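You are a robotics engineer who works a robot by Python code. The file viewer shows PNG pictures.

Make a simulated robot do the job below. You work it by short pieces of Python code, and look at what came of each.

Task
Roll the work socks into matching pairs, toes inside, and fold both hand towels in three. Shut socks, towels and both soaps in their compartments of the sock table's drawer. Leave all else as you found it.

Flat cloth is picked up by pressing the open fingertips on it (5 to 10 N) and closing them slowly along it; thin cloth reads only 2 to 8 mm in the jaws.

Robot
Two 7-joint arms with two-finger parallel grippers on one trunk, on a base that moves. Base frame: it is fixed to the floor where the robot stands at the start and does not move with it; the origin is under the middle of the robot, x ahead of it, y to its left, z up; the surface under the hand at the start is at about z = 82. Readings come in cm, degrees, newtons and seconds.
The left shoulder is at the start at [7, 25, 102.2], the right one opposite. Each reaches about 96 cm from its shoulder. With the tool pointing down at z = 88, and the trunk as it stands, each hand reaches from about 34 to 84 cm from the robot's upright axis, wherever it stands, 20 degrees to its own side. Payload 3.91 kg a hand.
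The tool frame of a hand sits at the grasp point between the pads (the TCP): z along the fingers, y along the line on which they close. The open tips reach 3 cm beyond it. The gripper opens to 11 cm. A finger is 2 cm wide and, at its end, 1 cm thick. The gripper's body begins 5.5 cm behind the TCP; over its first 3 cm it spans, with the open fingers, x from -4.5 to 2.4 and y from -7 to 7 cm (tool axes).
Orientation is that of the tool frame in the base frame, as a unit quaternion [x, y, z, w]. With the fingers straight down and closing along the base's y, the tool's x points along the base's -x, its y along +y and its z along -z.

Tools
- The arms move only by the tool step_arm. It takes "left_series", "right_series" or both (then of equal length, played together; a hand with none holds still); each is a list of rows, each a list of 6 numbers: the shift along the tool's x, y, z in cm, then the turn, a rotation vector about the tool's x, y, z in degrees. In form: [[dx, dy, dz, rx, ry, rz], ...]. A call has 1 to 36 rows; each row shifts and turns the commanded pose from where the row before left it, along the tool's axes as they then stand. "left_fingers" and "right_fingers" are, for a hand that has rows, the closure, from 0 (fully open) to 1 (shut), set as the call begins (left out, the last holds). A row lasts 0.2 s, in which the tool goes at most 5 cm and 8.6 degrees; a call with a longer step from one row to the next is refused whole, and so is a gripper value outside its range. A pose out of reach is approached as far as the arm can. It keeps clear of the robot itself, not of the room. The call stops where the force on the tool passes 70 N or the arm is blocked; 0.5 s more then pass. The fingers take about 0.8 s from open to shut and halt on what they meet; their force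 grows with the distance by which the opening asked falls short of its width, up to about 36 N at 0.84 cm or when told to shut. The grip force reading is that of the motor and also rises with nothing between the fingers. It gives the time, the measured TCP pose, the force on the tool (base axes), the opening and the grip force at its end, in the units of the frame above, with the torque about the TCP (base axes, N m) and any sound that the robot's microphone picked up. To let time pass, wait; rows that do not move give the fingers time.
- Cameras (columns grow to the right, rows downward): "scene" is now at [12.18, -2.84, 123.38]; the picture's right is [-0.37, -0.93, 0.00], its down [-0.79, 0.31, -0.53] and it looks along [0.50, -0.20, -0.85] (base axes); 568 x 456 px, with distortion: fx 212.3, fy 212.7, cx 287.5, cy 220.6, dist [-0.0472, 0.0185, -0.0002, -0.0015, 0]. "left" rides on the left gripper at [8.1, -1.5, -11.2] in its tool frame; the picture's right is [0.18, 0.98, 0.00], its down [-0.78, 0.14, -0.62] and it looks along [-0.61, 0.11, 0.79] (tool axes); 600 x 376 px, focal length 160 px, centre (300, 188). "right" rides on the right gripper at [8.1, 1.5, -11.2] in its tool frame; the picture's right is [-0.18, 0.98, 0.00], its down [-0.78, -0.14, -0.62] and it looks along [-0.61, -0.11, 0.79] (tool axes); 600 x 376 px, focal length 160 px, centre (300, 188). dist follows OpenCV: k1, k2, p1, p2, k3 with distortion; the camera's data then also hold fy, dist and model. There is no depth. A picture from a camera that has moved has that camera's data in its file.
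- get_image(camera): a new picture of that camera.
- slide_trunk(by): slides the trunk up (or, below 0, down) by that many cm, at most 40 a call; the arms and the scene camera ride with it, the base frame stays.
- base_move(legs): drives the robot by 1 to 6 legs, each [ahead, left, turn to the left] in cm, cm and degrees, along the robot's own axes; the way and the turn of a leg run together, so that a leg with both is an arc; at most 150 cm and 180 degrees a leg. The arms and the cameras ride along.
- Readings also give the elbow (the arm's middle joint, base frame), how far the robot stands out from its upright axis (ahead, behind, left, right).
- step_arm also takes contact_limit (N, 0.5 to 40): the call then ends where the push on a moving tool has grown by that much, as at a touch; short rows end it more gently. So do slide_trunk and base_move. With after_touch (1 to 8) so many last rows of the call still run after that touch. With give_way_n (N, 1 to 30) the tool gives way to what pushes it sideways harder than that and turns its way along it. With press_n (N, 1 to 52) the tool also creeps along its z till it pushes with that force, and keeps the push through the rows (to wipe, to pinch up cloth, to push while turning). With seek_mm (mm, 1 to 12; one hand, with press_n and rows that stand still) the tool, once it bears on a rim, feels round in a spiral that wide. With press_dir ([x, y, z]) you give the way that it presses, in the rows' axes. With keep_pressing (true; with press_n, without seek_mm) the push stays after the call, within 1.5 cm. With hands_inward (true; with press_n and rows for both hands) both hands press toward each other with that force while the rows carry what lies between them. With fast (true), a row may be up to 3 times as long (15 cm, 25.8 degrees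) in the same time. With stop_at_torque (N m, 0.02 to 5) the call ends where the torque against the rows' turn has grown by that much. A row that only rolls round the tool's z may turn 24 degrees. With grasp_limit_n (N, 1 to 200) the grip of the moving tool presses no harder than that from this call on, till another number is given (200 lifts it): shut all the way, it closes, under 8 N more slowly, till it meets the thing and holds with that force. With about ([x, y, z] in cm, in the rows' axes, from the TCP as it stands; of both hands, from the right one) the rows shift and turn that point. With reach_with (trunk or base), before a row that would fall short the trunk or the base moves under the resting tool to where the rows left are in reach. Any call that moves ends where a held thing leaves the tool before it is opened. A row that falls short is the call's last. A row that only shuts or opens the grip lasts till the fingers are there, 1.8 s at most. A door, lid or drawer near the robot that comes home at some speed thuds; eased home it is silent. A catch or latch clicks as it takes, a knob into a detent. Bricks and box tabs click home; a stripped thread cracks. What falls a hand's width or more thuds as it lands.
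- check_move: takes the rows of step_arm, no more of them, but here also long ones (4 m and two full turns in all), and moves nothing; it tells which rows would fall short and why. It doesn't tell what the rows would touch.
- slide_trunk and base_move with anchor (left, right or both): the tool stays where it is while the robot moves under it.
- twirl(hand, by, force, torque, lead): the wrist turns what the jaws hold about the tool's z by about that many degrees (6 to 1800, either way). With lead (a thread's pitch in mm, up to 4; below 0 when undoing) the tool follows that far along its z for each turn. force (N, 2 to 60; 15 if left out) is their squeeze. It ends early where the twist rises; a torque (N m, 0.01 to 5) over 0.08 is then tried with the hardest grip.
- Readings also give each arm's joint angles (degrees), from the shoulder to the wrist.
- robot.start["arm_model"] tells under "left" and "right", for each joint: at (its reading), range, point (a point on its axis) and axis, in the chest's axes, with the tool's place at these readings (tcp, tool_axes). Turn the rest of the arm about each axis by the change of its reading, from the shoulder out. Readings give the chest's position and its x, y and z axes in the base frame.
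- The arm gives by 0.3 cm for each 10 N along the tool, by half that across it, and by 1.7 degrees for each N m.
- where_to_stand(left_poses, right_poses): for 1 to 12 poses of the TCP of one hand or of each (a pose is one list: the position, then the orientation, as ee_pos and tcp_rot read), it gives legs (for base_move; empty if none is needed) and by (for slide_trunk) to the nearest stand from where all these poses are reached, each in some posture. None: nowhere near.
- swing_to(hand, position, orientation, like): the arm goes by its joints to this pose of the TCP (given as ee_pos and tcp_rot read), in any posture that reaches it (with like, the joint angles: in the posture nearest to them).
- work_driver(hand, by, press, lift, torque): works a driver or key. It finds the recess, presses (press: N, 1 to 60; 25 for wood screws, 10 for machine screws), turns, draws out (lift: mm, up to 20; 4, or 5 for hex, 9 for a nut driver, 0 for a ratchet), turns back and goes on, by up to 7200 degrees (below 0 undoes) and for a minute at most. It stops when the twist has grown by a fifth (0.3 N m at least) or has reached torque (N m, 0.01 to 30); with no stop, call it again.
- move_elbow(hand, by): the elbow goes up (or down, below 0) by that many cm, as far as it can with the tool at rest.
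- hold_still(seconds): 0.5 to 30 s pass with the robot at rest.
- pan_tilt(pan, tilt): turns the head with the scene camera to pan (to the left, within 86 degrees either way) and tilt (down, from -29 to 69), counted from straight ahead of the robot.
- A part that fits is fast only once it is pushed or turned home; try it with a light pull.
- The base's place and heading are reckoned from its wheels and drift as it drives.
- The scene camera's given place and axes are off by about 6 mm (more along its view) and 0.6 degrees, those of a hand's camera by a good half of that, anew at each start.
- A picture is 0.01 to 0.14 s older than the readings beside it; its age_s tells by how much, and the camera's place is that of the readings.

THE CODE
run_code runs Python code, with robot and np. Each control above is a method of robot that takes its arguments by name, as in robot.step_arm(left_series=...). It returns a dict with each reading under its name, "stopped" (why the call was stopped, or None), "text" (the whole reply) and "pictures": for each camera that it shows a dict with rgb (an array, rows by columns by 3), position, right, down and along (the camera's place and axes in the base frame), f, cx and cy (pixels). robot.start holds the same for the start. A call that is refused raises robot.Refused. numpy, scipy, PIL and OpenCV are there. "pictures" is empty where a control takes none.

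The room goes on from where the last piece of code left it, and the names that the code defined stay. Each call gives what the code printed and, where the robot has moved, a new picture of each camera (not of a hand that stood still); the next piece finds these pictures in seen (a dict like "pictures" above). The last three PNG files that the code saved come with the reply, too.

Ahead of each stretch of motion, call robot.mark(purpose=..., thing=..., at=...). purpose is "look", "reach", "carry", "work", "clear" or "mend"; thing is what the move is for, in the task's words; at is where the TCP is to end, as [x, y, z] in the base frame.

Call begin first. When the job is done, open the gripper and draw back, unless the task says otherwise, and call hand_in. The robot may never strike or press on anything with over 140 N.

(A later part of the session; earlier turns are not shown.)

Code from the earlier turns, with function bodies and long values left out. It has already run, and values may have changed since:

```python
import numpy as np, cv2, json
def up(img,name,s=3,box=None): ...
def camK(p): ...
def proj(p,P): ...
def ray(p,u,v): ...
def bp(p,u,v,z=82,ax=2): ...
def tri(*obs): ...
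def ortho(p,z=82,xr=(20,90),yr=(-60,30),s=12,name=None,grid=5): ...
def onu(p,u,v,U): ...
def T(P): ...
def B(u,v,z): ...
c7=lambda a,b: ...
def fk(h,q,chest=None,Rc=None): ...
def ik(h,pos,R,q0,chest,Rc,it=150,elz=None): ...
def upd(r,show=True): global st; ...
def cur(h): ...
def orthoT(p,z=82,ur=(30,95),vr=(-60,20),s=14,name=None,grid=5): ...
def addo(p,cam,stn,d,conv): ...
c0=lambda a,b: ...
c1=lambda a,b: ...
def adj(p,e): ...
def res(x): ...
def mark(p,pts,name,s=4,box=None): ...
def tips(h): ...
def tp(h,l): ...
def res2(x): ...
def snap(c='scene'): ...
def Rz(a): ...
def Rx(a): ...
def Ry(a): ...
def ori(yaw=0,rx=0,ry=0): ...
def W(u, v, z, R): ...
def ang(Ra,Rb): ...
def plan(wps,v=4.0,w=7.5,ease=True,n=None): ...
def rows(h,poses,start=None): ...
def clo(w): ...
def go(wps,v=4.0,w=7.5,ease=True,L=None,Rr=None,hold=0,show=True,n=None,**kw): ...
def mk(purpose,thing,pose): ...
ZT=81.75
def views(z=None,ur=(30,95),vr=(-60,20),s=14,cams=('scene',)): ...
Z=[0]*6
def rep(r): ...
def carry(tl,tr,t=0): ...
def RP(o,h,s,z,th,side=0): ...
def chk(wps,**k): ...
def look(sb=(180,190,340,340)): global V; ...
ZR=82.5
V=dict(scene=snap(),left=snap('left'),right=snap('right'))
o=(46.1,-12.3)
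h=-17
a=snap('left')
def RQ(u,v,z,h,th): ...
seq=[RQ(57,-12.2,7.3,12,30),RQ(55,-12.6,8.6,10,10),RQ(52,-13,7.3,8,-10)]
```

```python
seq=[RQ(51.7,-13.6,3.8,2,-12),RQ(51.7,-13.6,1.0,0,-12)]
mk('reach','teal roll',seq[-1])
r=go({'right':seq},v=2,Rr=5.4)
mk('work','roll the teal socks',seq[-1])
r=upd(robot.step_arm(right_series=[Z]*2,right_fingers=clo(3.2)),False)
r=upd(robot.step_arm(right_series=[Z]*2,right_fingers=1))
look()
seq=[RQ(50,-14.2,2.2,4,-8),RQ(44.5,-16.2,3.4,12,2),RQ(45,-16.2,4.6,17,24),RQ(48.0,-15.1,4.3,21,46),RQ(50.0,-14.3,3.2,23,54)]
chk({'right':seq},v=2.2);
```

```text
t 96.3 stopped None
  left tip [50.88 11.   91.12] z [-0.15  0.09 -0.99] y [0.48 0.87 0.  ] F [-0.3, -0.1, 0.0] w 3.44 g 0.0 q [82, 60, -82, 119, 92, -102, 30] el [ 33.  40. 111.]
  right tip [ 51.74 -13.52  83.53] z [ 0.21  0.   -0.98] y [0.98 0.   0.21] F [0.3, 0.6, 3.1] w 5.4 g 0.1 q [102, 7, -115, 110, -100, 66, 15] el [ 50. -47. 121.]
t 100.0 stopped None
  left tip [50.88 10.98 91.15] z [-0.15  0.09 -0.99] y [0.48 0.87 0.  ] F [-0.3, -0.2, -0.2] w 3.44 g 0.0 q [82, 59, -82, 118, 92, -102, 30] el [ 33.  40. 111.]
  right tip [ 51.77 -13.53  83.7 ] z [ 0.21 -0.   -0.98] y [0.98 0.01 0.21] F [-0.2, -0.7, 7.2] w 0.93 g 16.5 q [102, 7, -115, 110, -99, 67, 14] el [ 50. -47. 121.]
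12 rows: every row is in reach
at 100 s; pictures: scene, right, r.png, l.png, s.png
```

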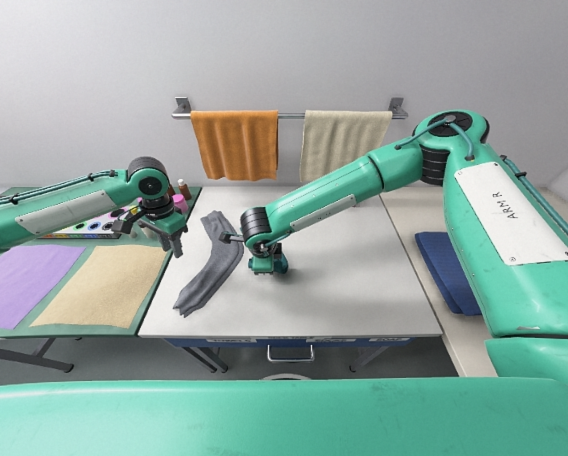

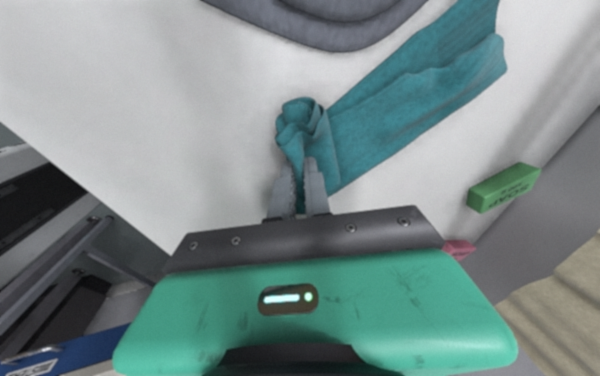

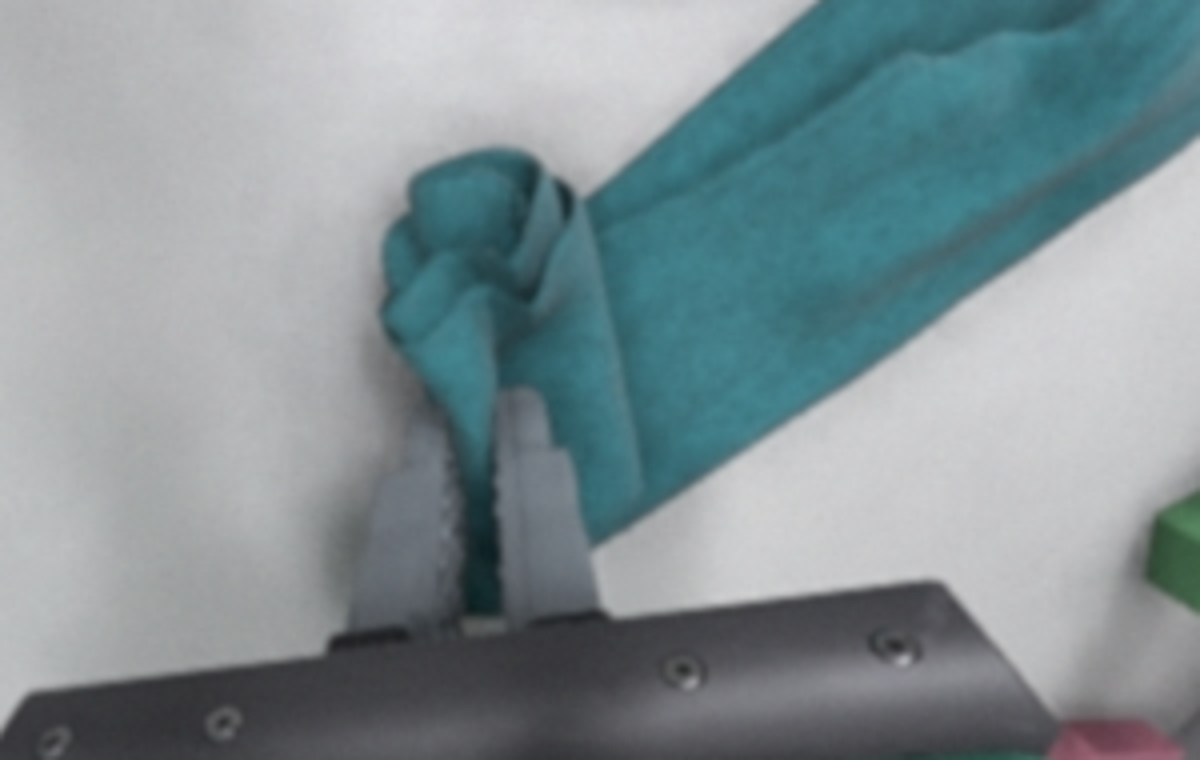

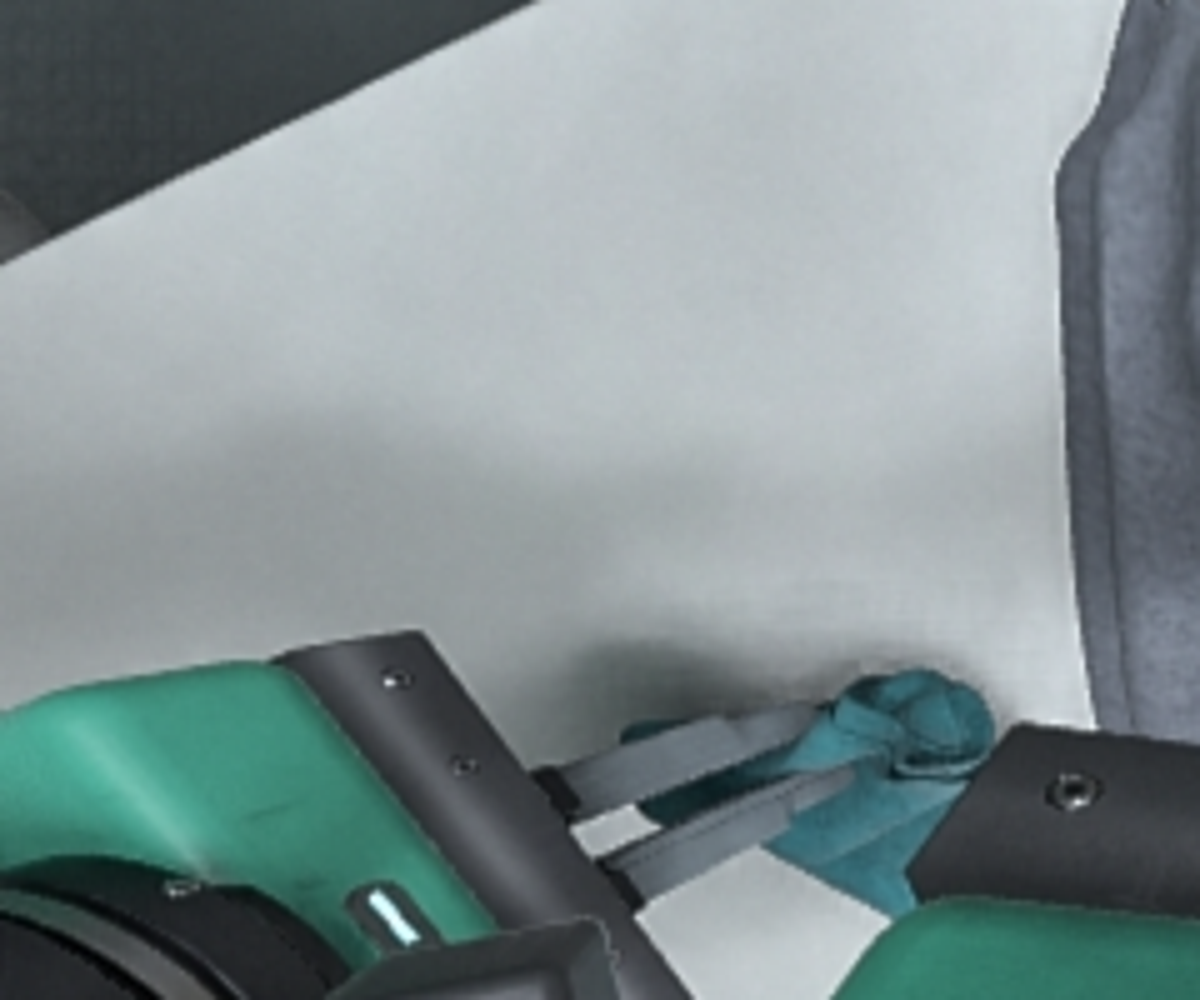

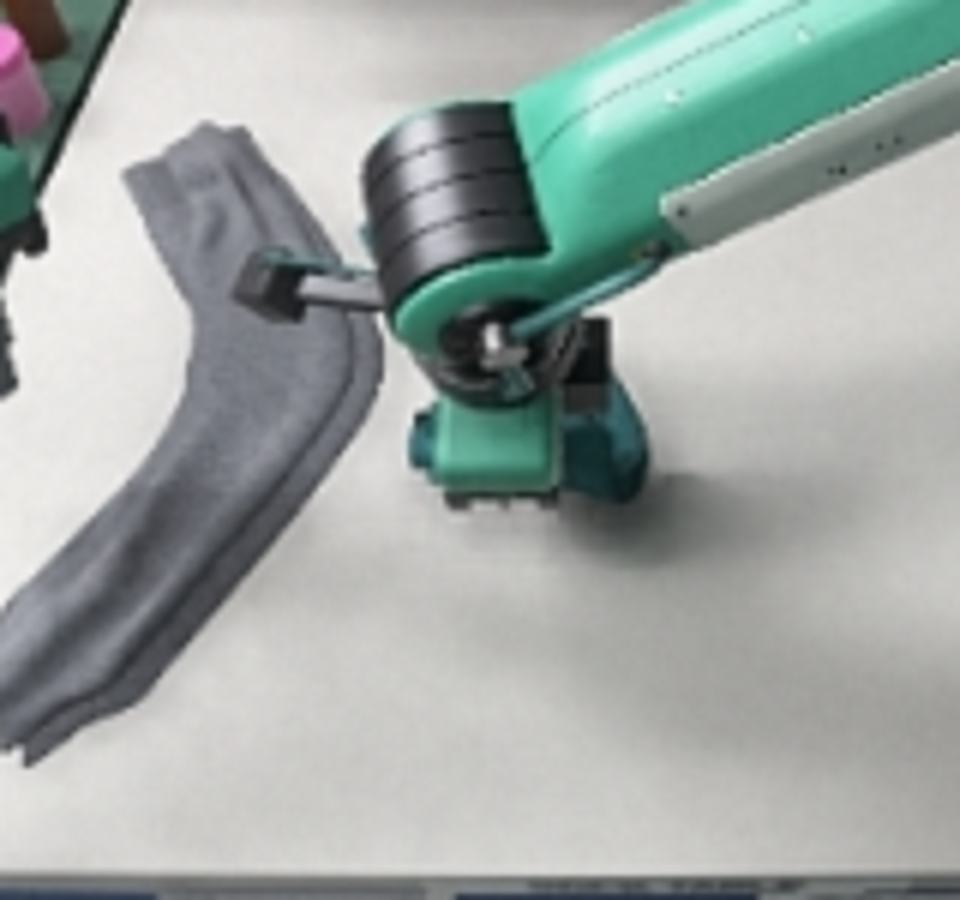

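```python
mk('work','roll the teal socks',seq[-1])
r=go({'right':seq},v=1.8,w=7)
look()
```

```text
t 103.3 stopped None
  left tip [50.92 10.98 91.17] z [-0.15  0.09 -0.99] y [0.48 0.87 0.  ] F [-0.3, -0.3, 0.3] w 3.44 g 0.0 q [82, 59, -82, 119, 91, -102, 30] el [ 33.  40. 111.]
  right tip [ 49.95 -14.31  85.44] z [-0.75 -0.31 -0.59] y [ 0.54  0.23 -0.81] F [0.3, -0.1, 0.0] w 0.84 g 12.7 q [86, -4, -111, 63, -47, 110, -46] el [ 51. -39. 111.]
at 103 s; pictures: scene, right, r.png, l.png, s.png
```

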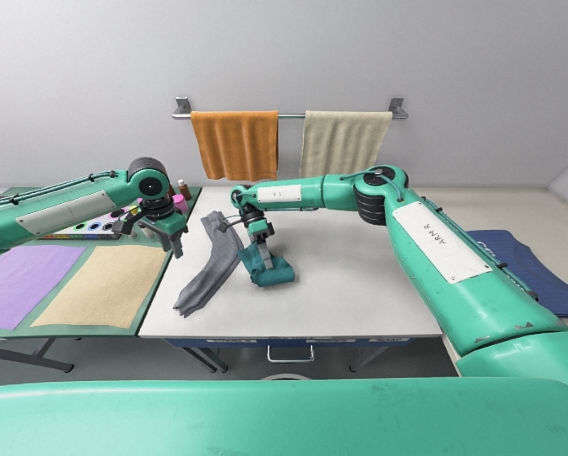

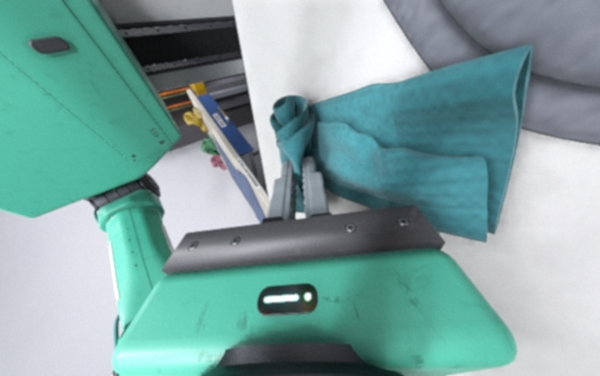

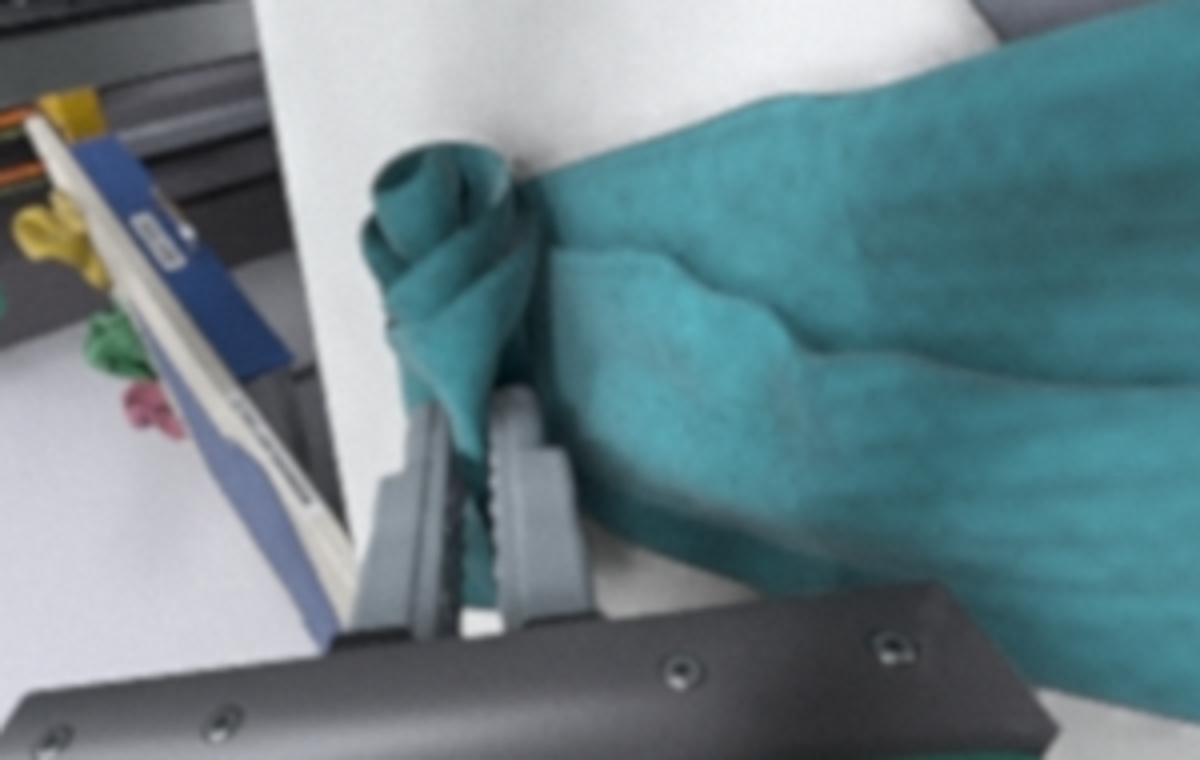

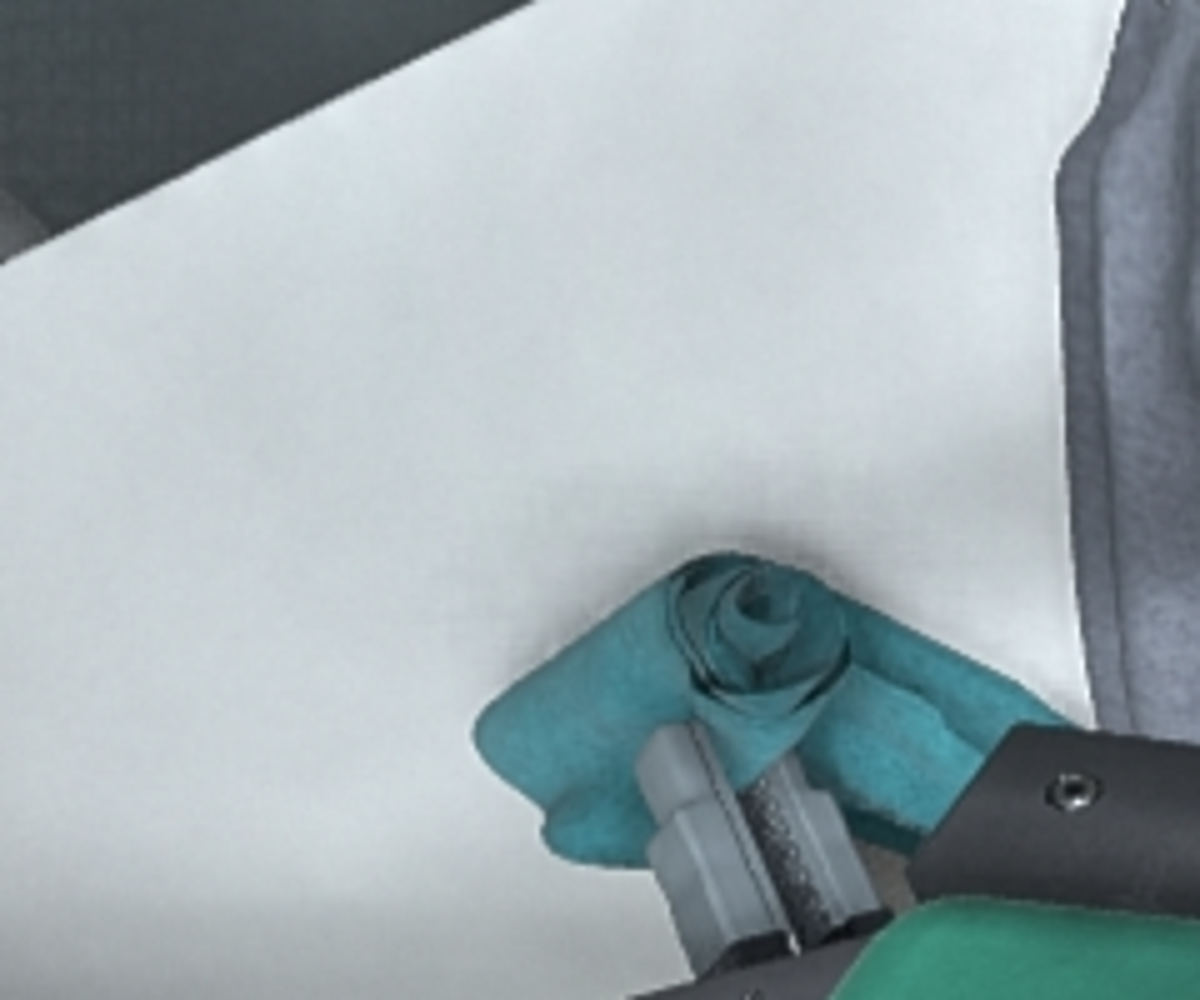

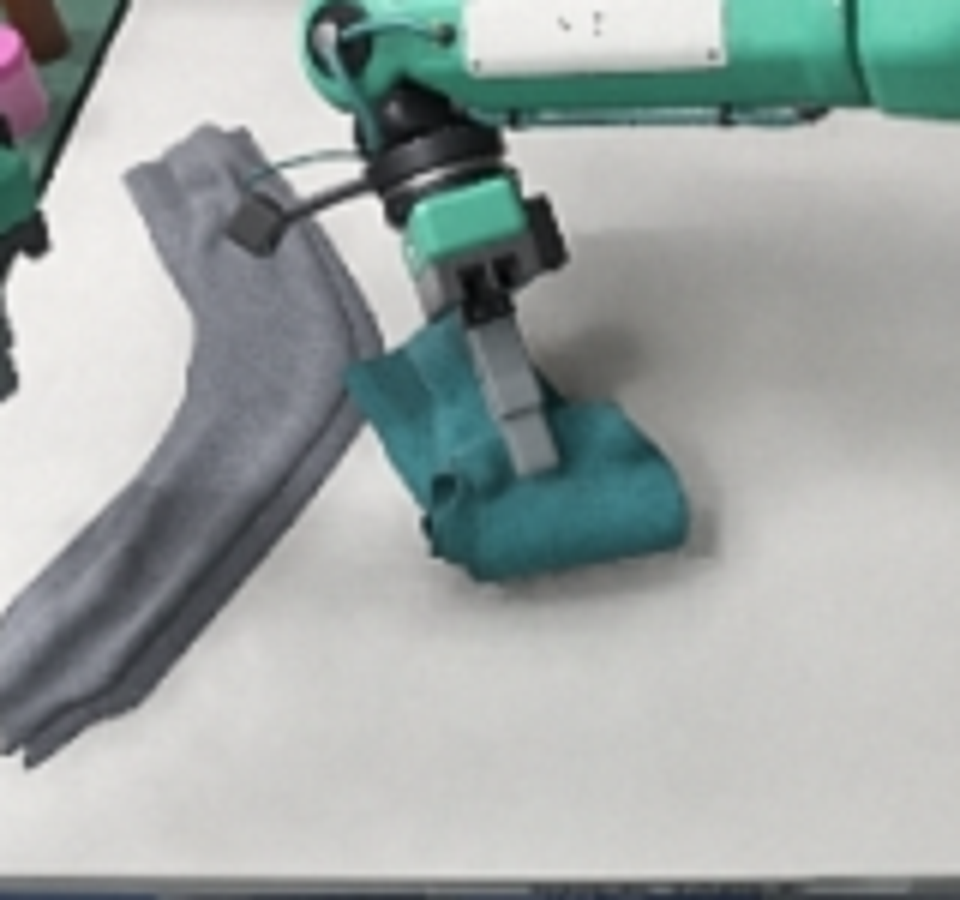

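```python
def finish(u,v,hh,z=2.7,hov=-2.0):
    c,s_=np.cos(np.radians(hh)),np.sin(np.radians(hh))
    Q=lambda d,zz,th,dh=0:RQ(u+d*c,v+d*s_,zz,hh+dh,th)
    go({'right':[Q(0,z,51)]},v=1.2,show=False)
    go({'right':[Q(0.3,z+0.4,50),Q(1.5,z+1.3,45),Q(2.8,z+2.5,40)]},v=1.5,Rr=2.2,ease=False,show=False)
    seq=[Q(3,z+4.8,30),Q(1,z+6.3,10),Q(hov,z+5,-10)]
    mk('reach','sock roll',seq[-1])
    return go({'right':seq},v=2.5,Rr=6.2)
r=finish(50.9,-13.9,24,2.8)
look(); orthoT(V['right'],ZT+1.8,(38,68),(-25,0),26,'s.png');
```

```text
t 107.8 stopped None
  left tip [50.89 10.98 91.14] z [-0.15  0.09 -0.99] y [0.48 0.87 0.  ] F [0.0, -0.2, 0.3] w 3.44 g 0.0 q [82, 60, -82, 118, 91, -102, 30] el [ 33.  40. 111.]
  right tip [ 49.   -14.73  90.3 ] z [ 0.15  0.07 -0.99] y [0.9  0.4  0.17] F [0.3, 0.3, 0.0] w 6.23 g 0.1 q [108, 12, -111, 117, -91, 65, -11] el [ 49. -51. 126.]
at 108 s; pictures: scene, right, r.png, l.png, s.png
```

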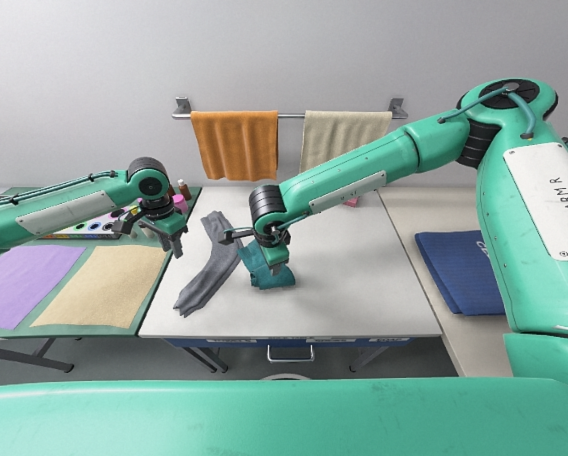

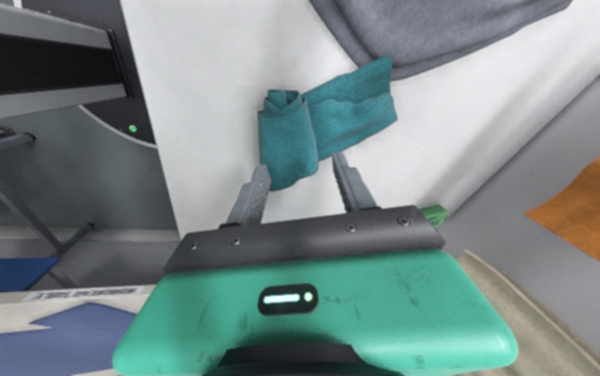

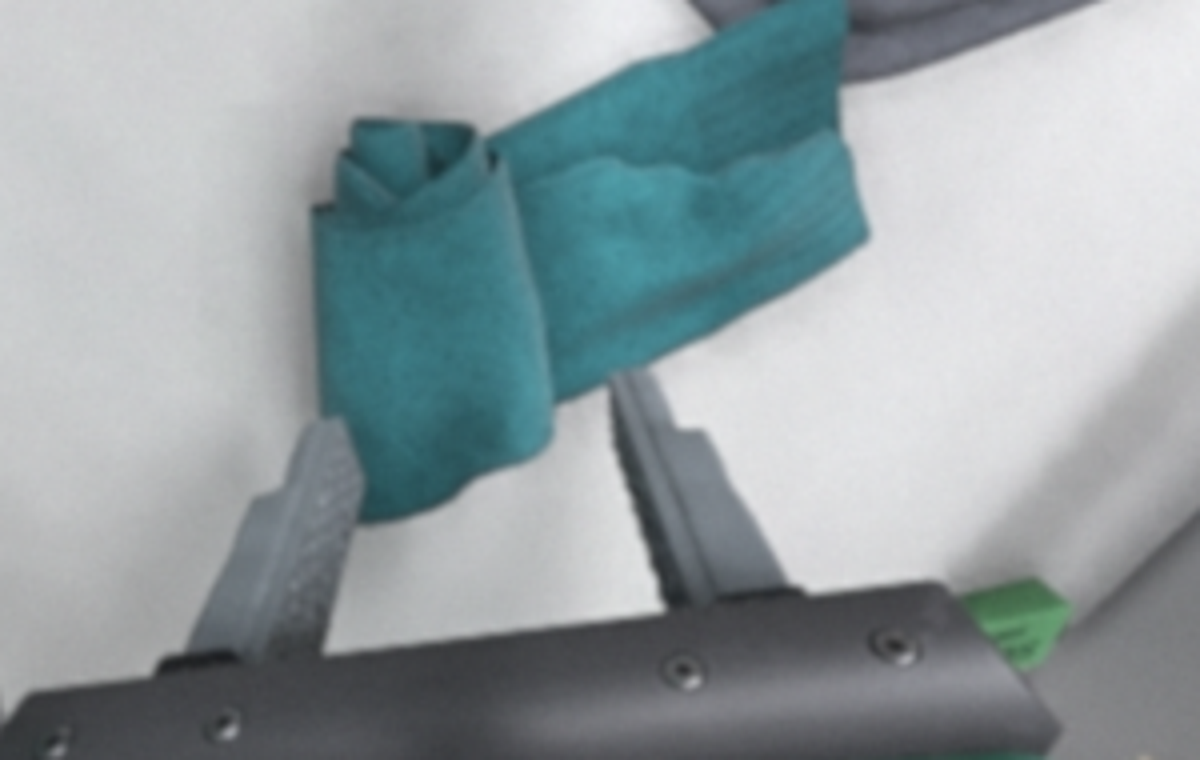

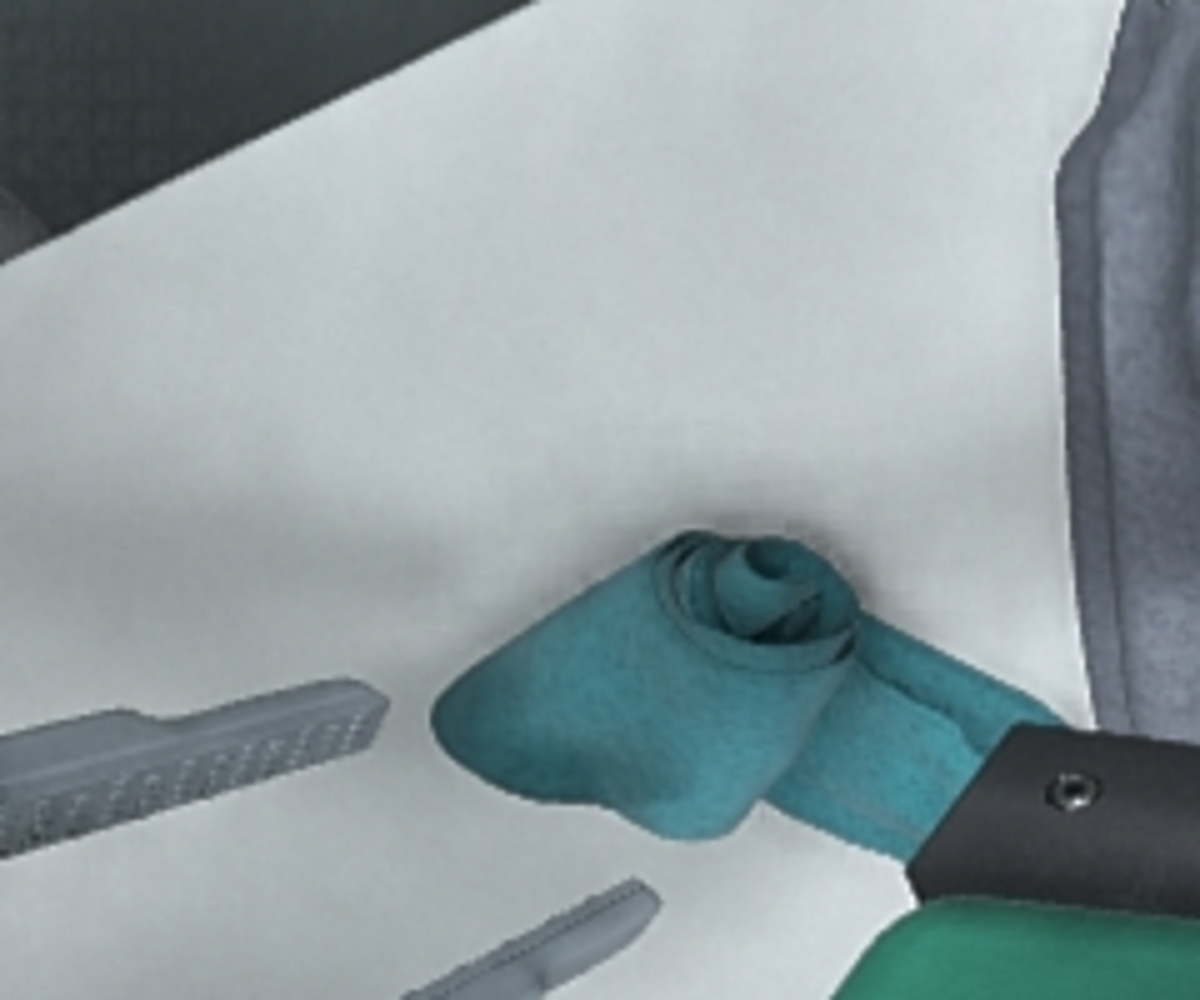

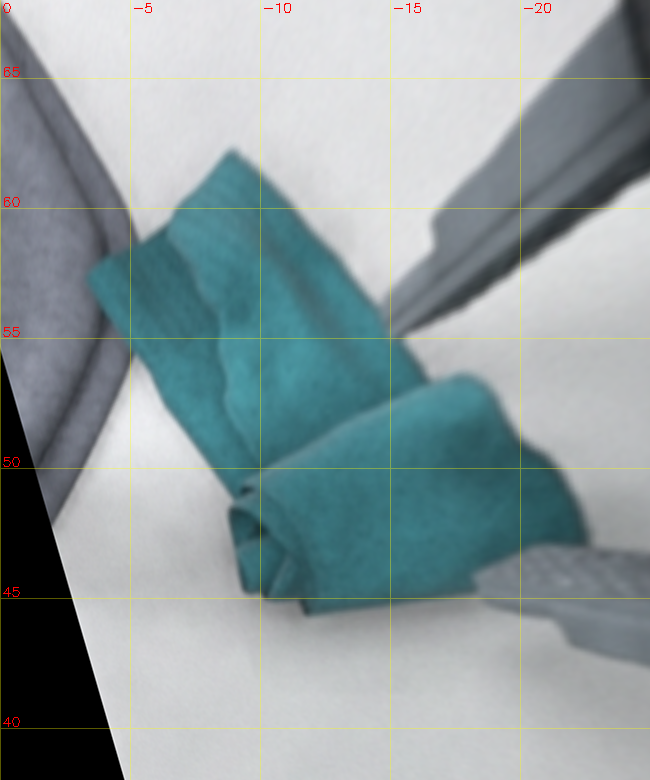

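```python
seq=[RQ(47.0,-15.6,4.4,17,-12),RQ(47.0,-15.6,1.2,16,-12)]
mk('reach','teal roll',seq[-1])
r=go({'right':seq},v=2,Rr=5.8,show=False)
mk('work','roll the teal socks',seq[-1])
r=upd(robot.step_arm(right_series=[Z]*2,right_fingers=clo(3.4)),False)
r=upd(robot.step_arm(right_series=[Z]*2,right_fingers=1))
a=snap('left')
seq=[RQ(45.8,-16.8,2.4,20,-8),RQ(40.3,-24,3.4,36,2),RQ(40.5,-24,4.8,40,24),RQ(43.3,-21.5,4.5,42,46),RQ(45.3,-19.7,3.3,42,54)]
c=chk({'right':seq},v=1.8)
if 'every row' in c['text']:
    mk('work','roll the teal socks',seq[-1])
    r=go({'right':seq},v=1.8,w=7)
look()
```

```text
t 112.8 stopped None
  left tip [50.9  10.98 91.13] z [-0.15  0.09 -0.99] y [0.48 0.87 0.  ] F [0.0, -0.2, 0.1] w 3.44 g 0.0 q [82, 60, -82, 118, 91, -101, 30] el [ 33.  40. 111.]
  right tip [ 47.06 -15.67  83.76] z [ 0.2   0.05 -0.98] y [0.94 0.27 0.21] F [0.7, 0.1, 2.8] w 1.37 g 13.2 q [104, 10, -117, 120, -104, 63, 7] el [ 50. -49. 123.]
16 rows: every row is in reach
t 116.4 stopped None
  left tip [50.9  10.98 91.14] z [-0.15  0.09 -0.99] y [0.48 0.87 0.  ] F [-0.2, -0.1, 0.1] w 3.44 g 0.0 q [82, 59, -82, 119, 92, -102, 30] el [ 33.  40. 111.]
  right tip [ 45.31 -19.6   85.71] z [-0.6  -0.54 -0.6 ] y [ 0.44  0.4  -0.8 ] F [0.7, 0.1, -0.2] w 1.29 g 12.7 q [95, -3, -119, 81, -49, 106, -55] el [ 51. -40. 116.]
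at 117 s; pictures: scene, right, r.png, l.png, s.png
```

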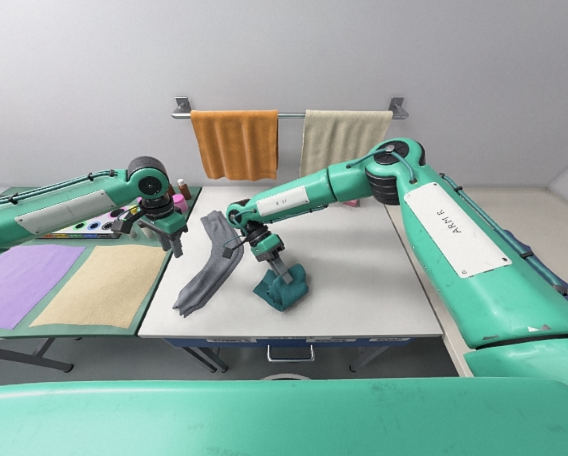

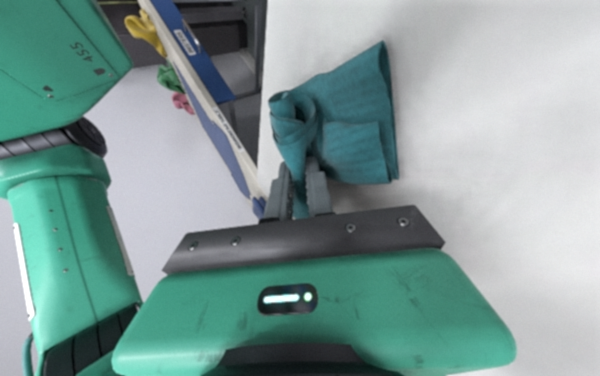

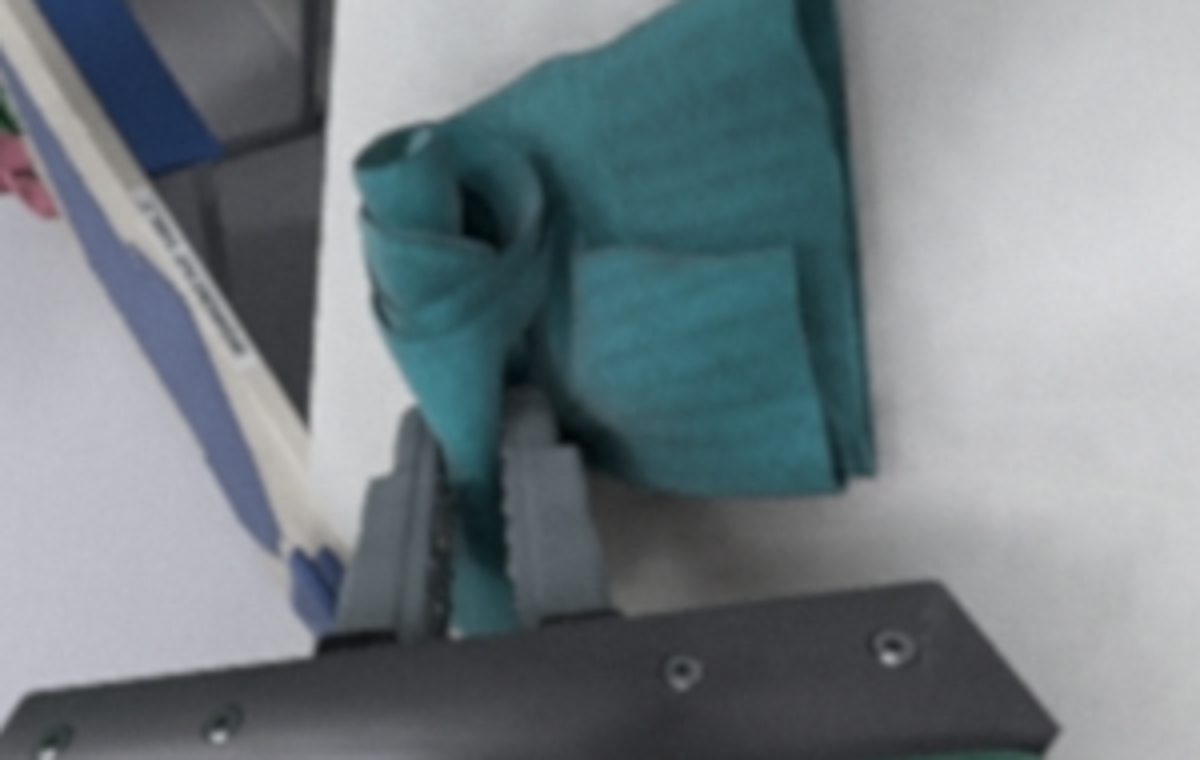

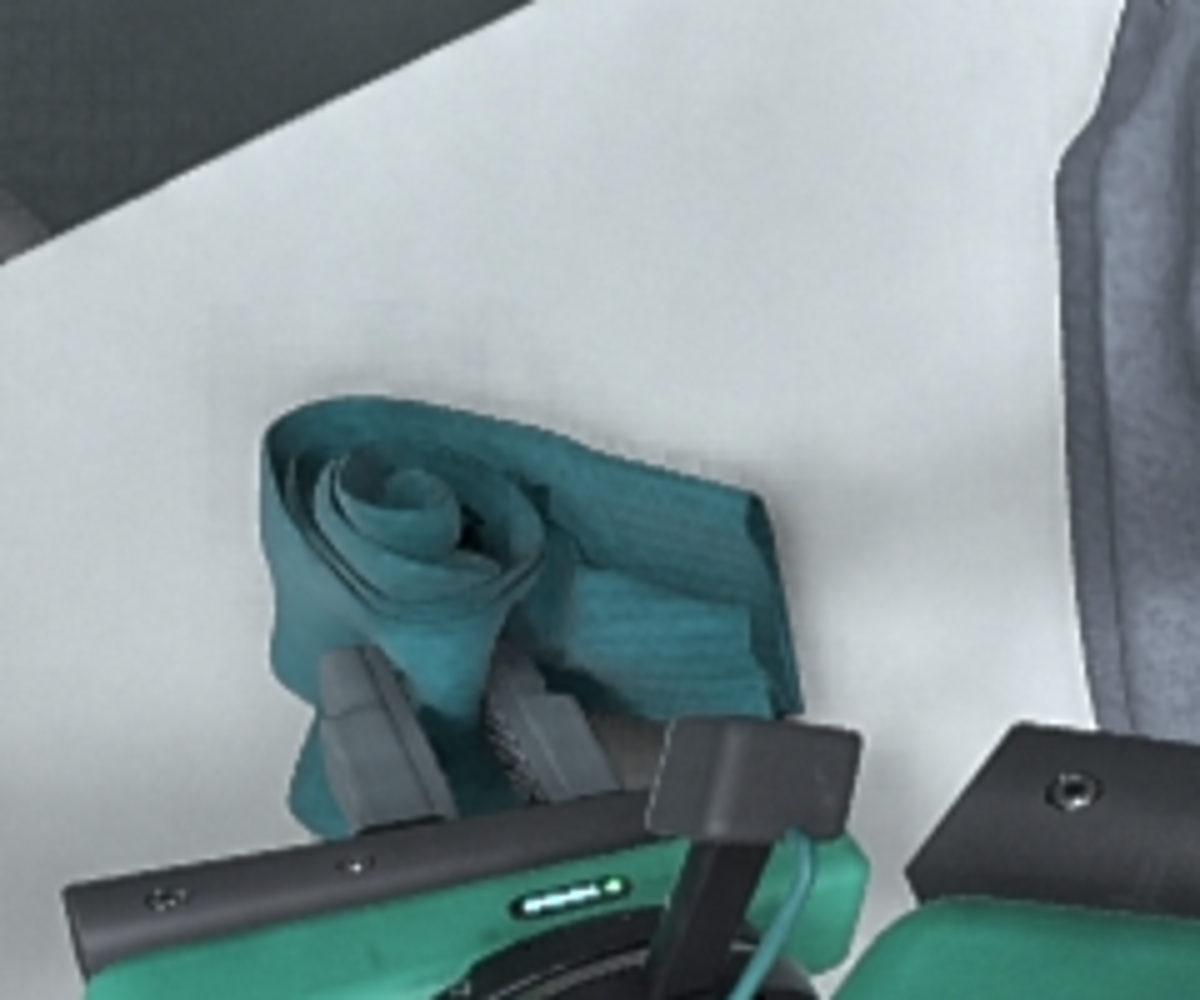

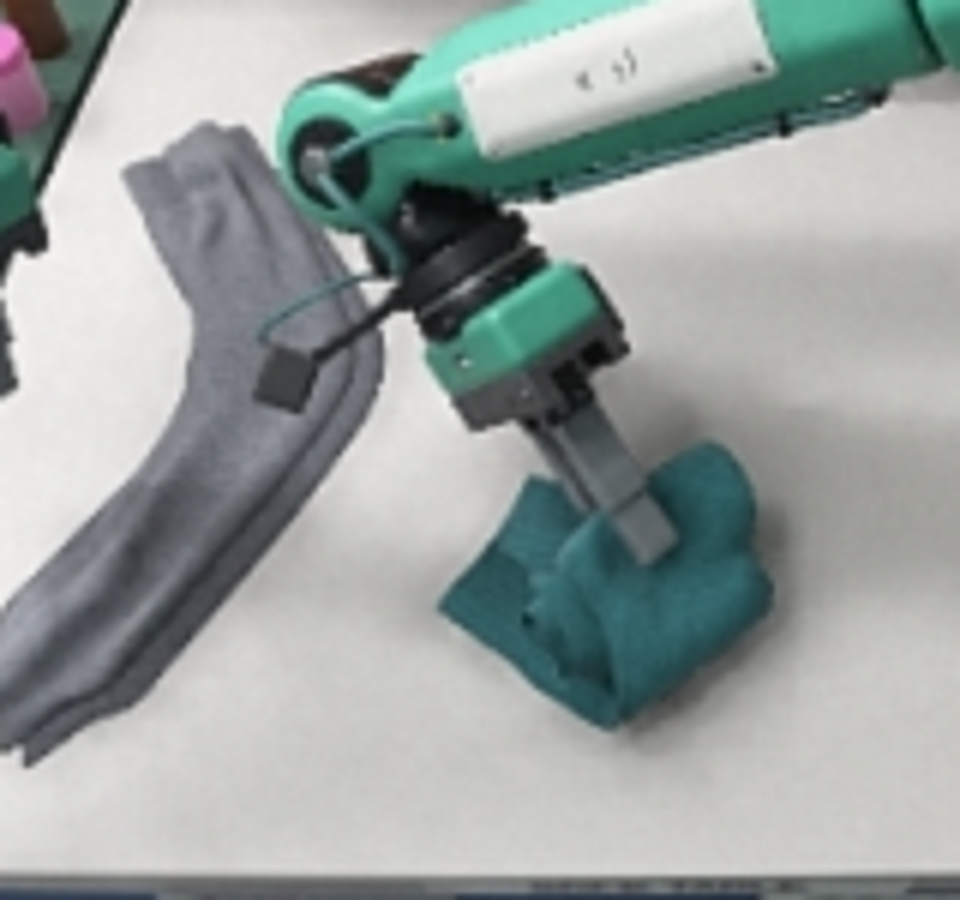

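```python
r=finish(45.3,-18.0,52,3.0,hov=-3)
look(); orthoT(V['right'],ZT+1.8,(32,56),(-32,-5),28,'s.png');
```

```text
t 120.8 stopped None
  left tip [50.9  10.99 91.13] z [-0.15  0.09 -0.99] y [0.48 0.87 0.  ] F [-0.6, -0.4, 0.0] w 3.44 g 0.1 q [82, 60, -82, 118, 92, -102, 30] el [ 33.  40. 111.]
  right tip [ 43.39 -20.36  90.45] z [ 0.11  0.14 -0.98] y [0.6  0.78 0.18] F [-0.1, 0.4, 0.2] w 6.21 g 0.2 q [109, 22, -112, 130, -94, 62, -34] el [ 47. -57. 126.]
at 121 s; pictures: scene, right, r.png, l.png, s.png
```

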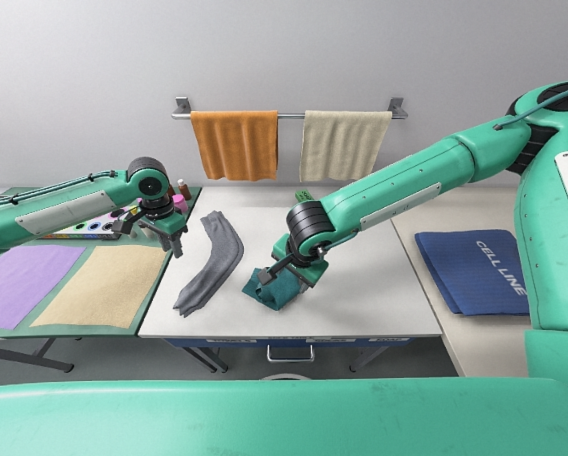

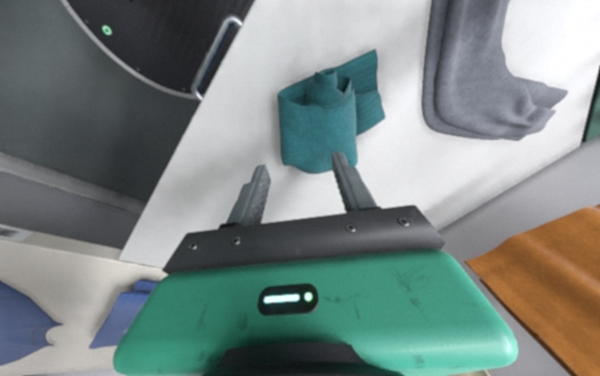

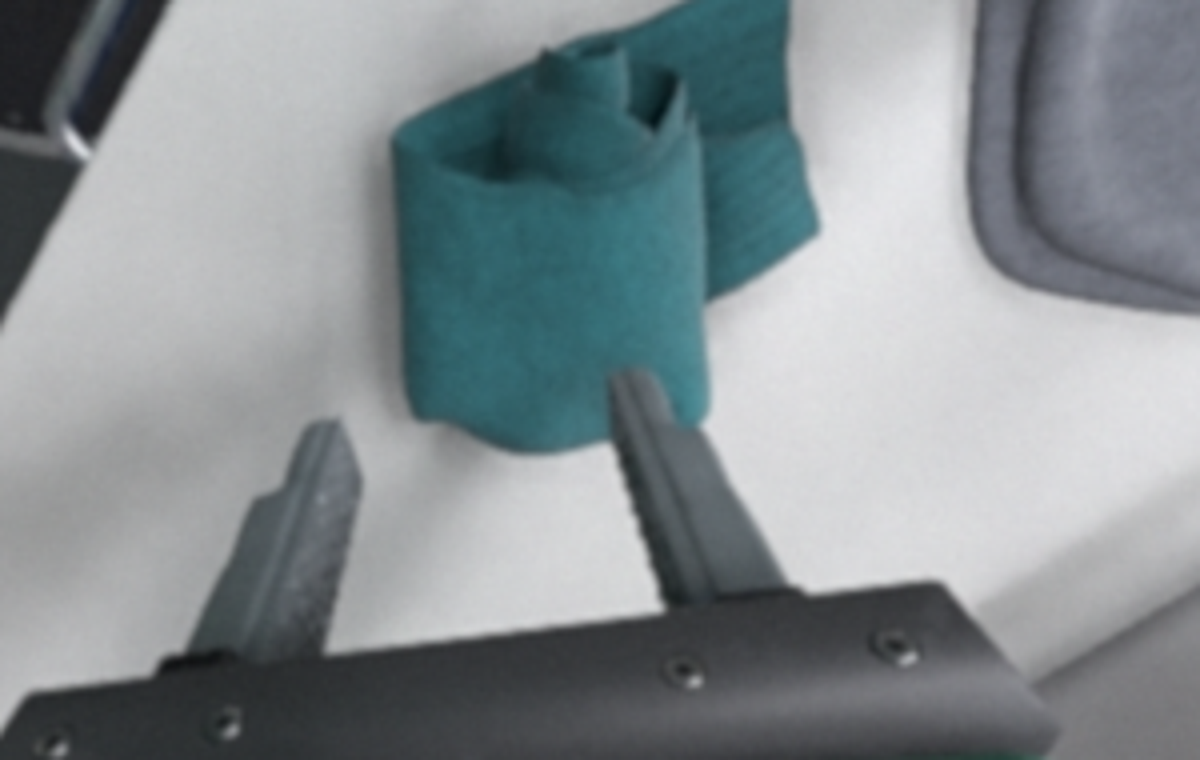

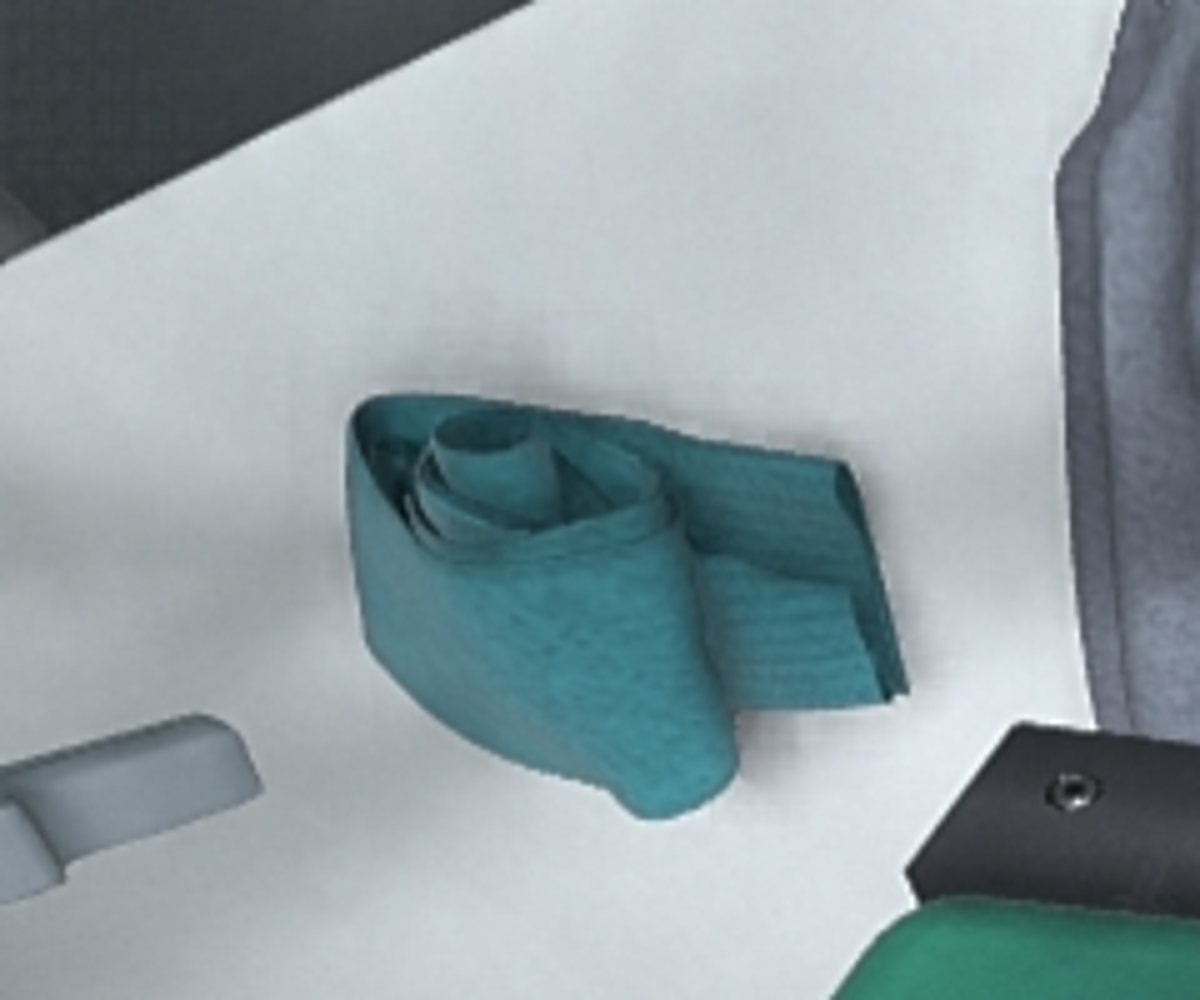

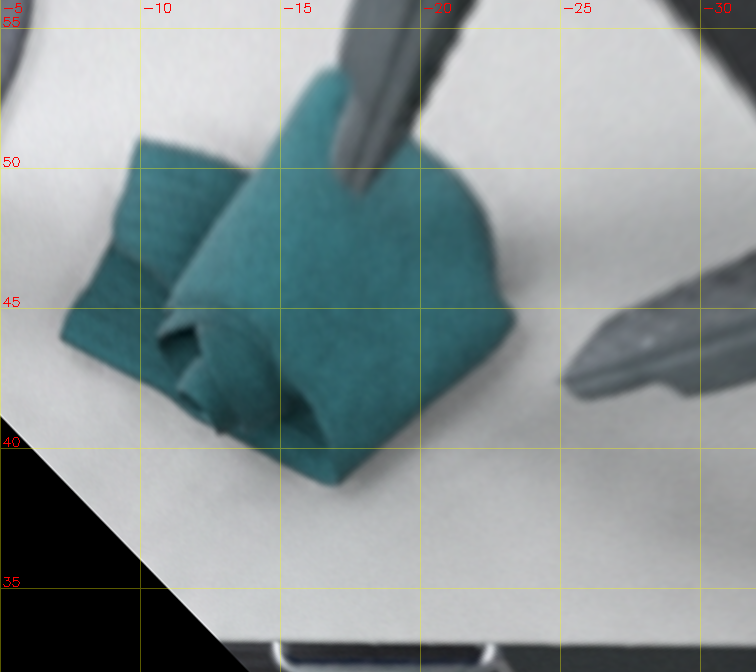

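```python
hh=54; hd=np.array([np.cos(np.radians(hh)),np.sin(np.radians(hh))]); c=np.array([41.9,-20.2])+4.0*hd
seq=[RQ(*c,5.6,hh,-17),RQ(*c,1.9,hh,-18)]
mk('reach','teal roll',seq[-1])
r=go({'right':seq},v=1.8,Rr=5.3)
a=snap('left')
mk('work','roll the teal socks',seq[-1])
r=go({'right':[RQ(*c,1.55,hh,-18)]},Rr=3.3,n=1,hold=1,show=False)
r=upd(robot.step_arm(right_series=[Z]*2,right_fingers=1))
look(); up(a['rgb'],'s.png',5,(0,50,240,250))
seq=[RQ(43.8,-19,2.6,56,-15),RQ(42.5,-35,3.0,68,-10),RQ(42,-53.5,3.4,78,0),RQ(42,-54,4.5,80,24),RQ(42.5,-51,4.3,80,46),RQ(42.9,-49,3.3,80,55)]
c=chk({'right':seq},v=3)
```

```text
t 122.4 stopped None
  left tip [50.89 10.98 91.14] z [-0.15  0.09 -0.99] y [0.48 0.87 0.  ] F [-0.4, -0.2, 0.0] w 3.44 g 0.1 q [82, 60, -82, 118, 92, -102, 30] el [ 33.  40. 111.]
  right tip [ 44.25 -16.99  84.4 ] z [ 0.18  0.25 -0.95] y [0.56 0.77 0.31] F [0.1, 0.1, 1.8] w 5.09 g 0.1 q [101, 19, -116, 129, -113, 57, -27] el [ 49. -55. 121.]
t 125.3 stopped None
  left tip [50.9  10.98 91.13] z [-0.15  0.09 -0.99] y [0.48 0.87 0.  ] F [-0.5, -0.1, 0.2] w 3.44 g 0.1 q [82, 60, -82, 118, 92, -102, 30] el [ 33.  40. 111.]
  right tip [ 44.26 -17.    84.17] z [ 0.18  0.25 -0.95] y [0.56 0.77 0.31] F [0.5, 0.4, 2.7] w 1.41 g 13.7 q [101, 19, -116, 129, -114, 57, -27] el [ 49. -55. 120.]
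22 rows: every row is in reach
at 125 s; pictures: scene, right, r.png, l.png, s.png
```

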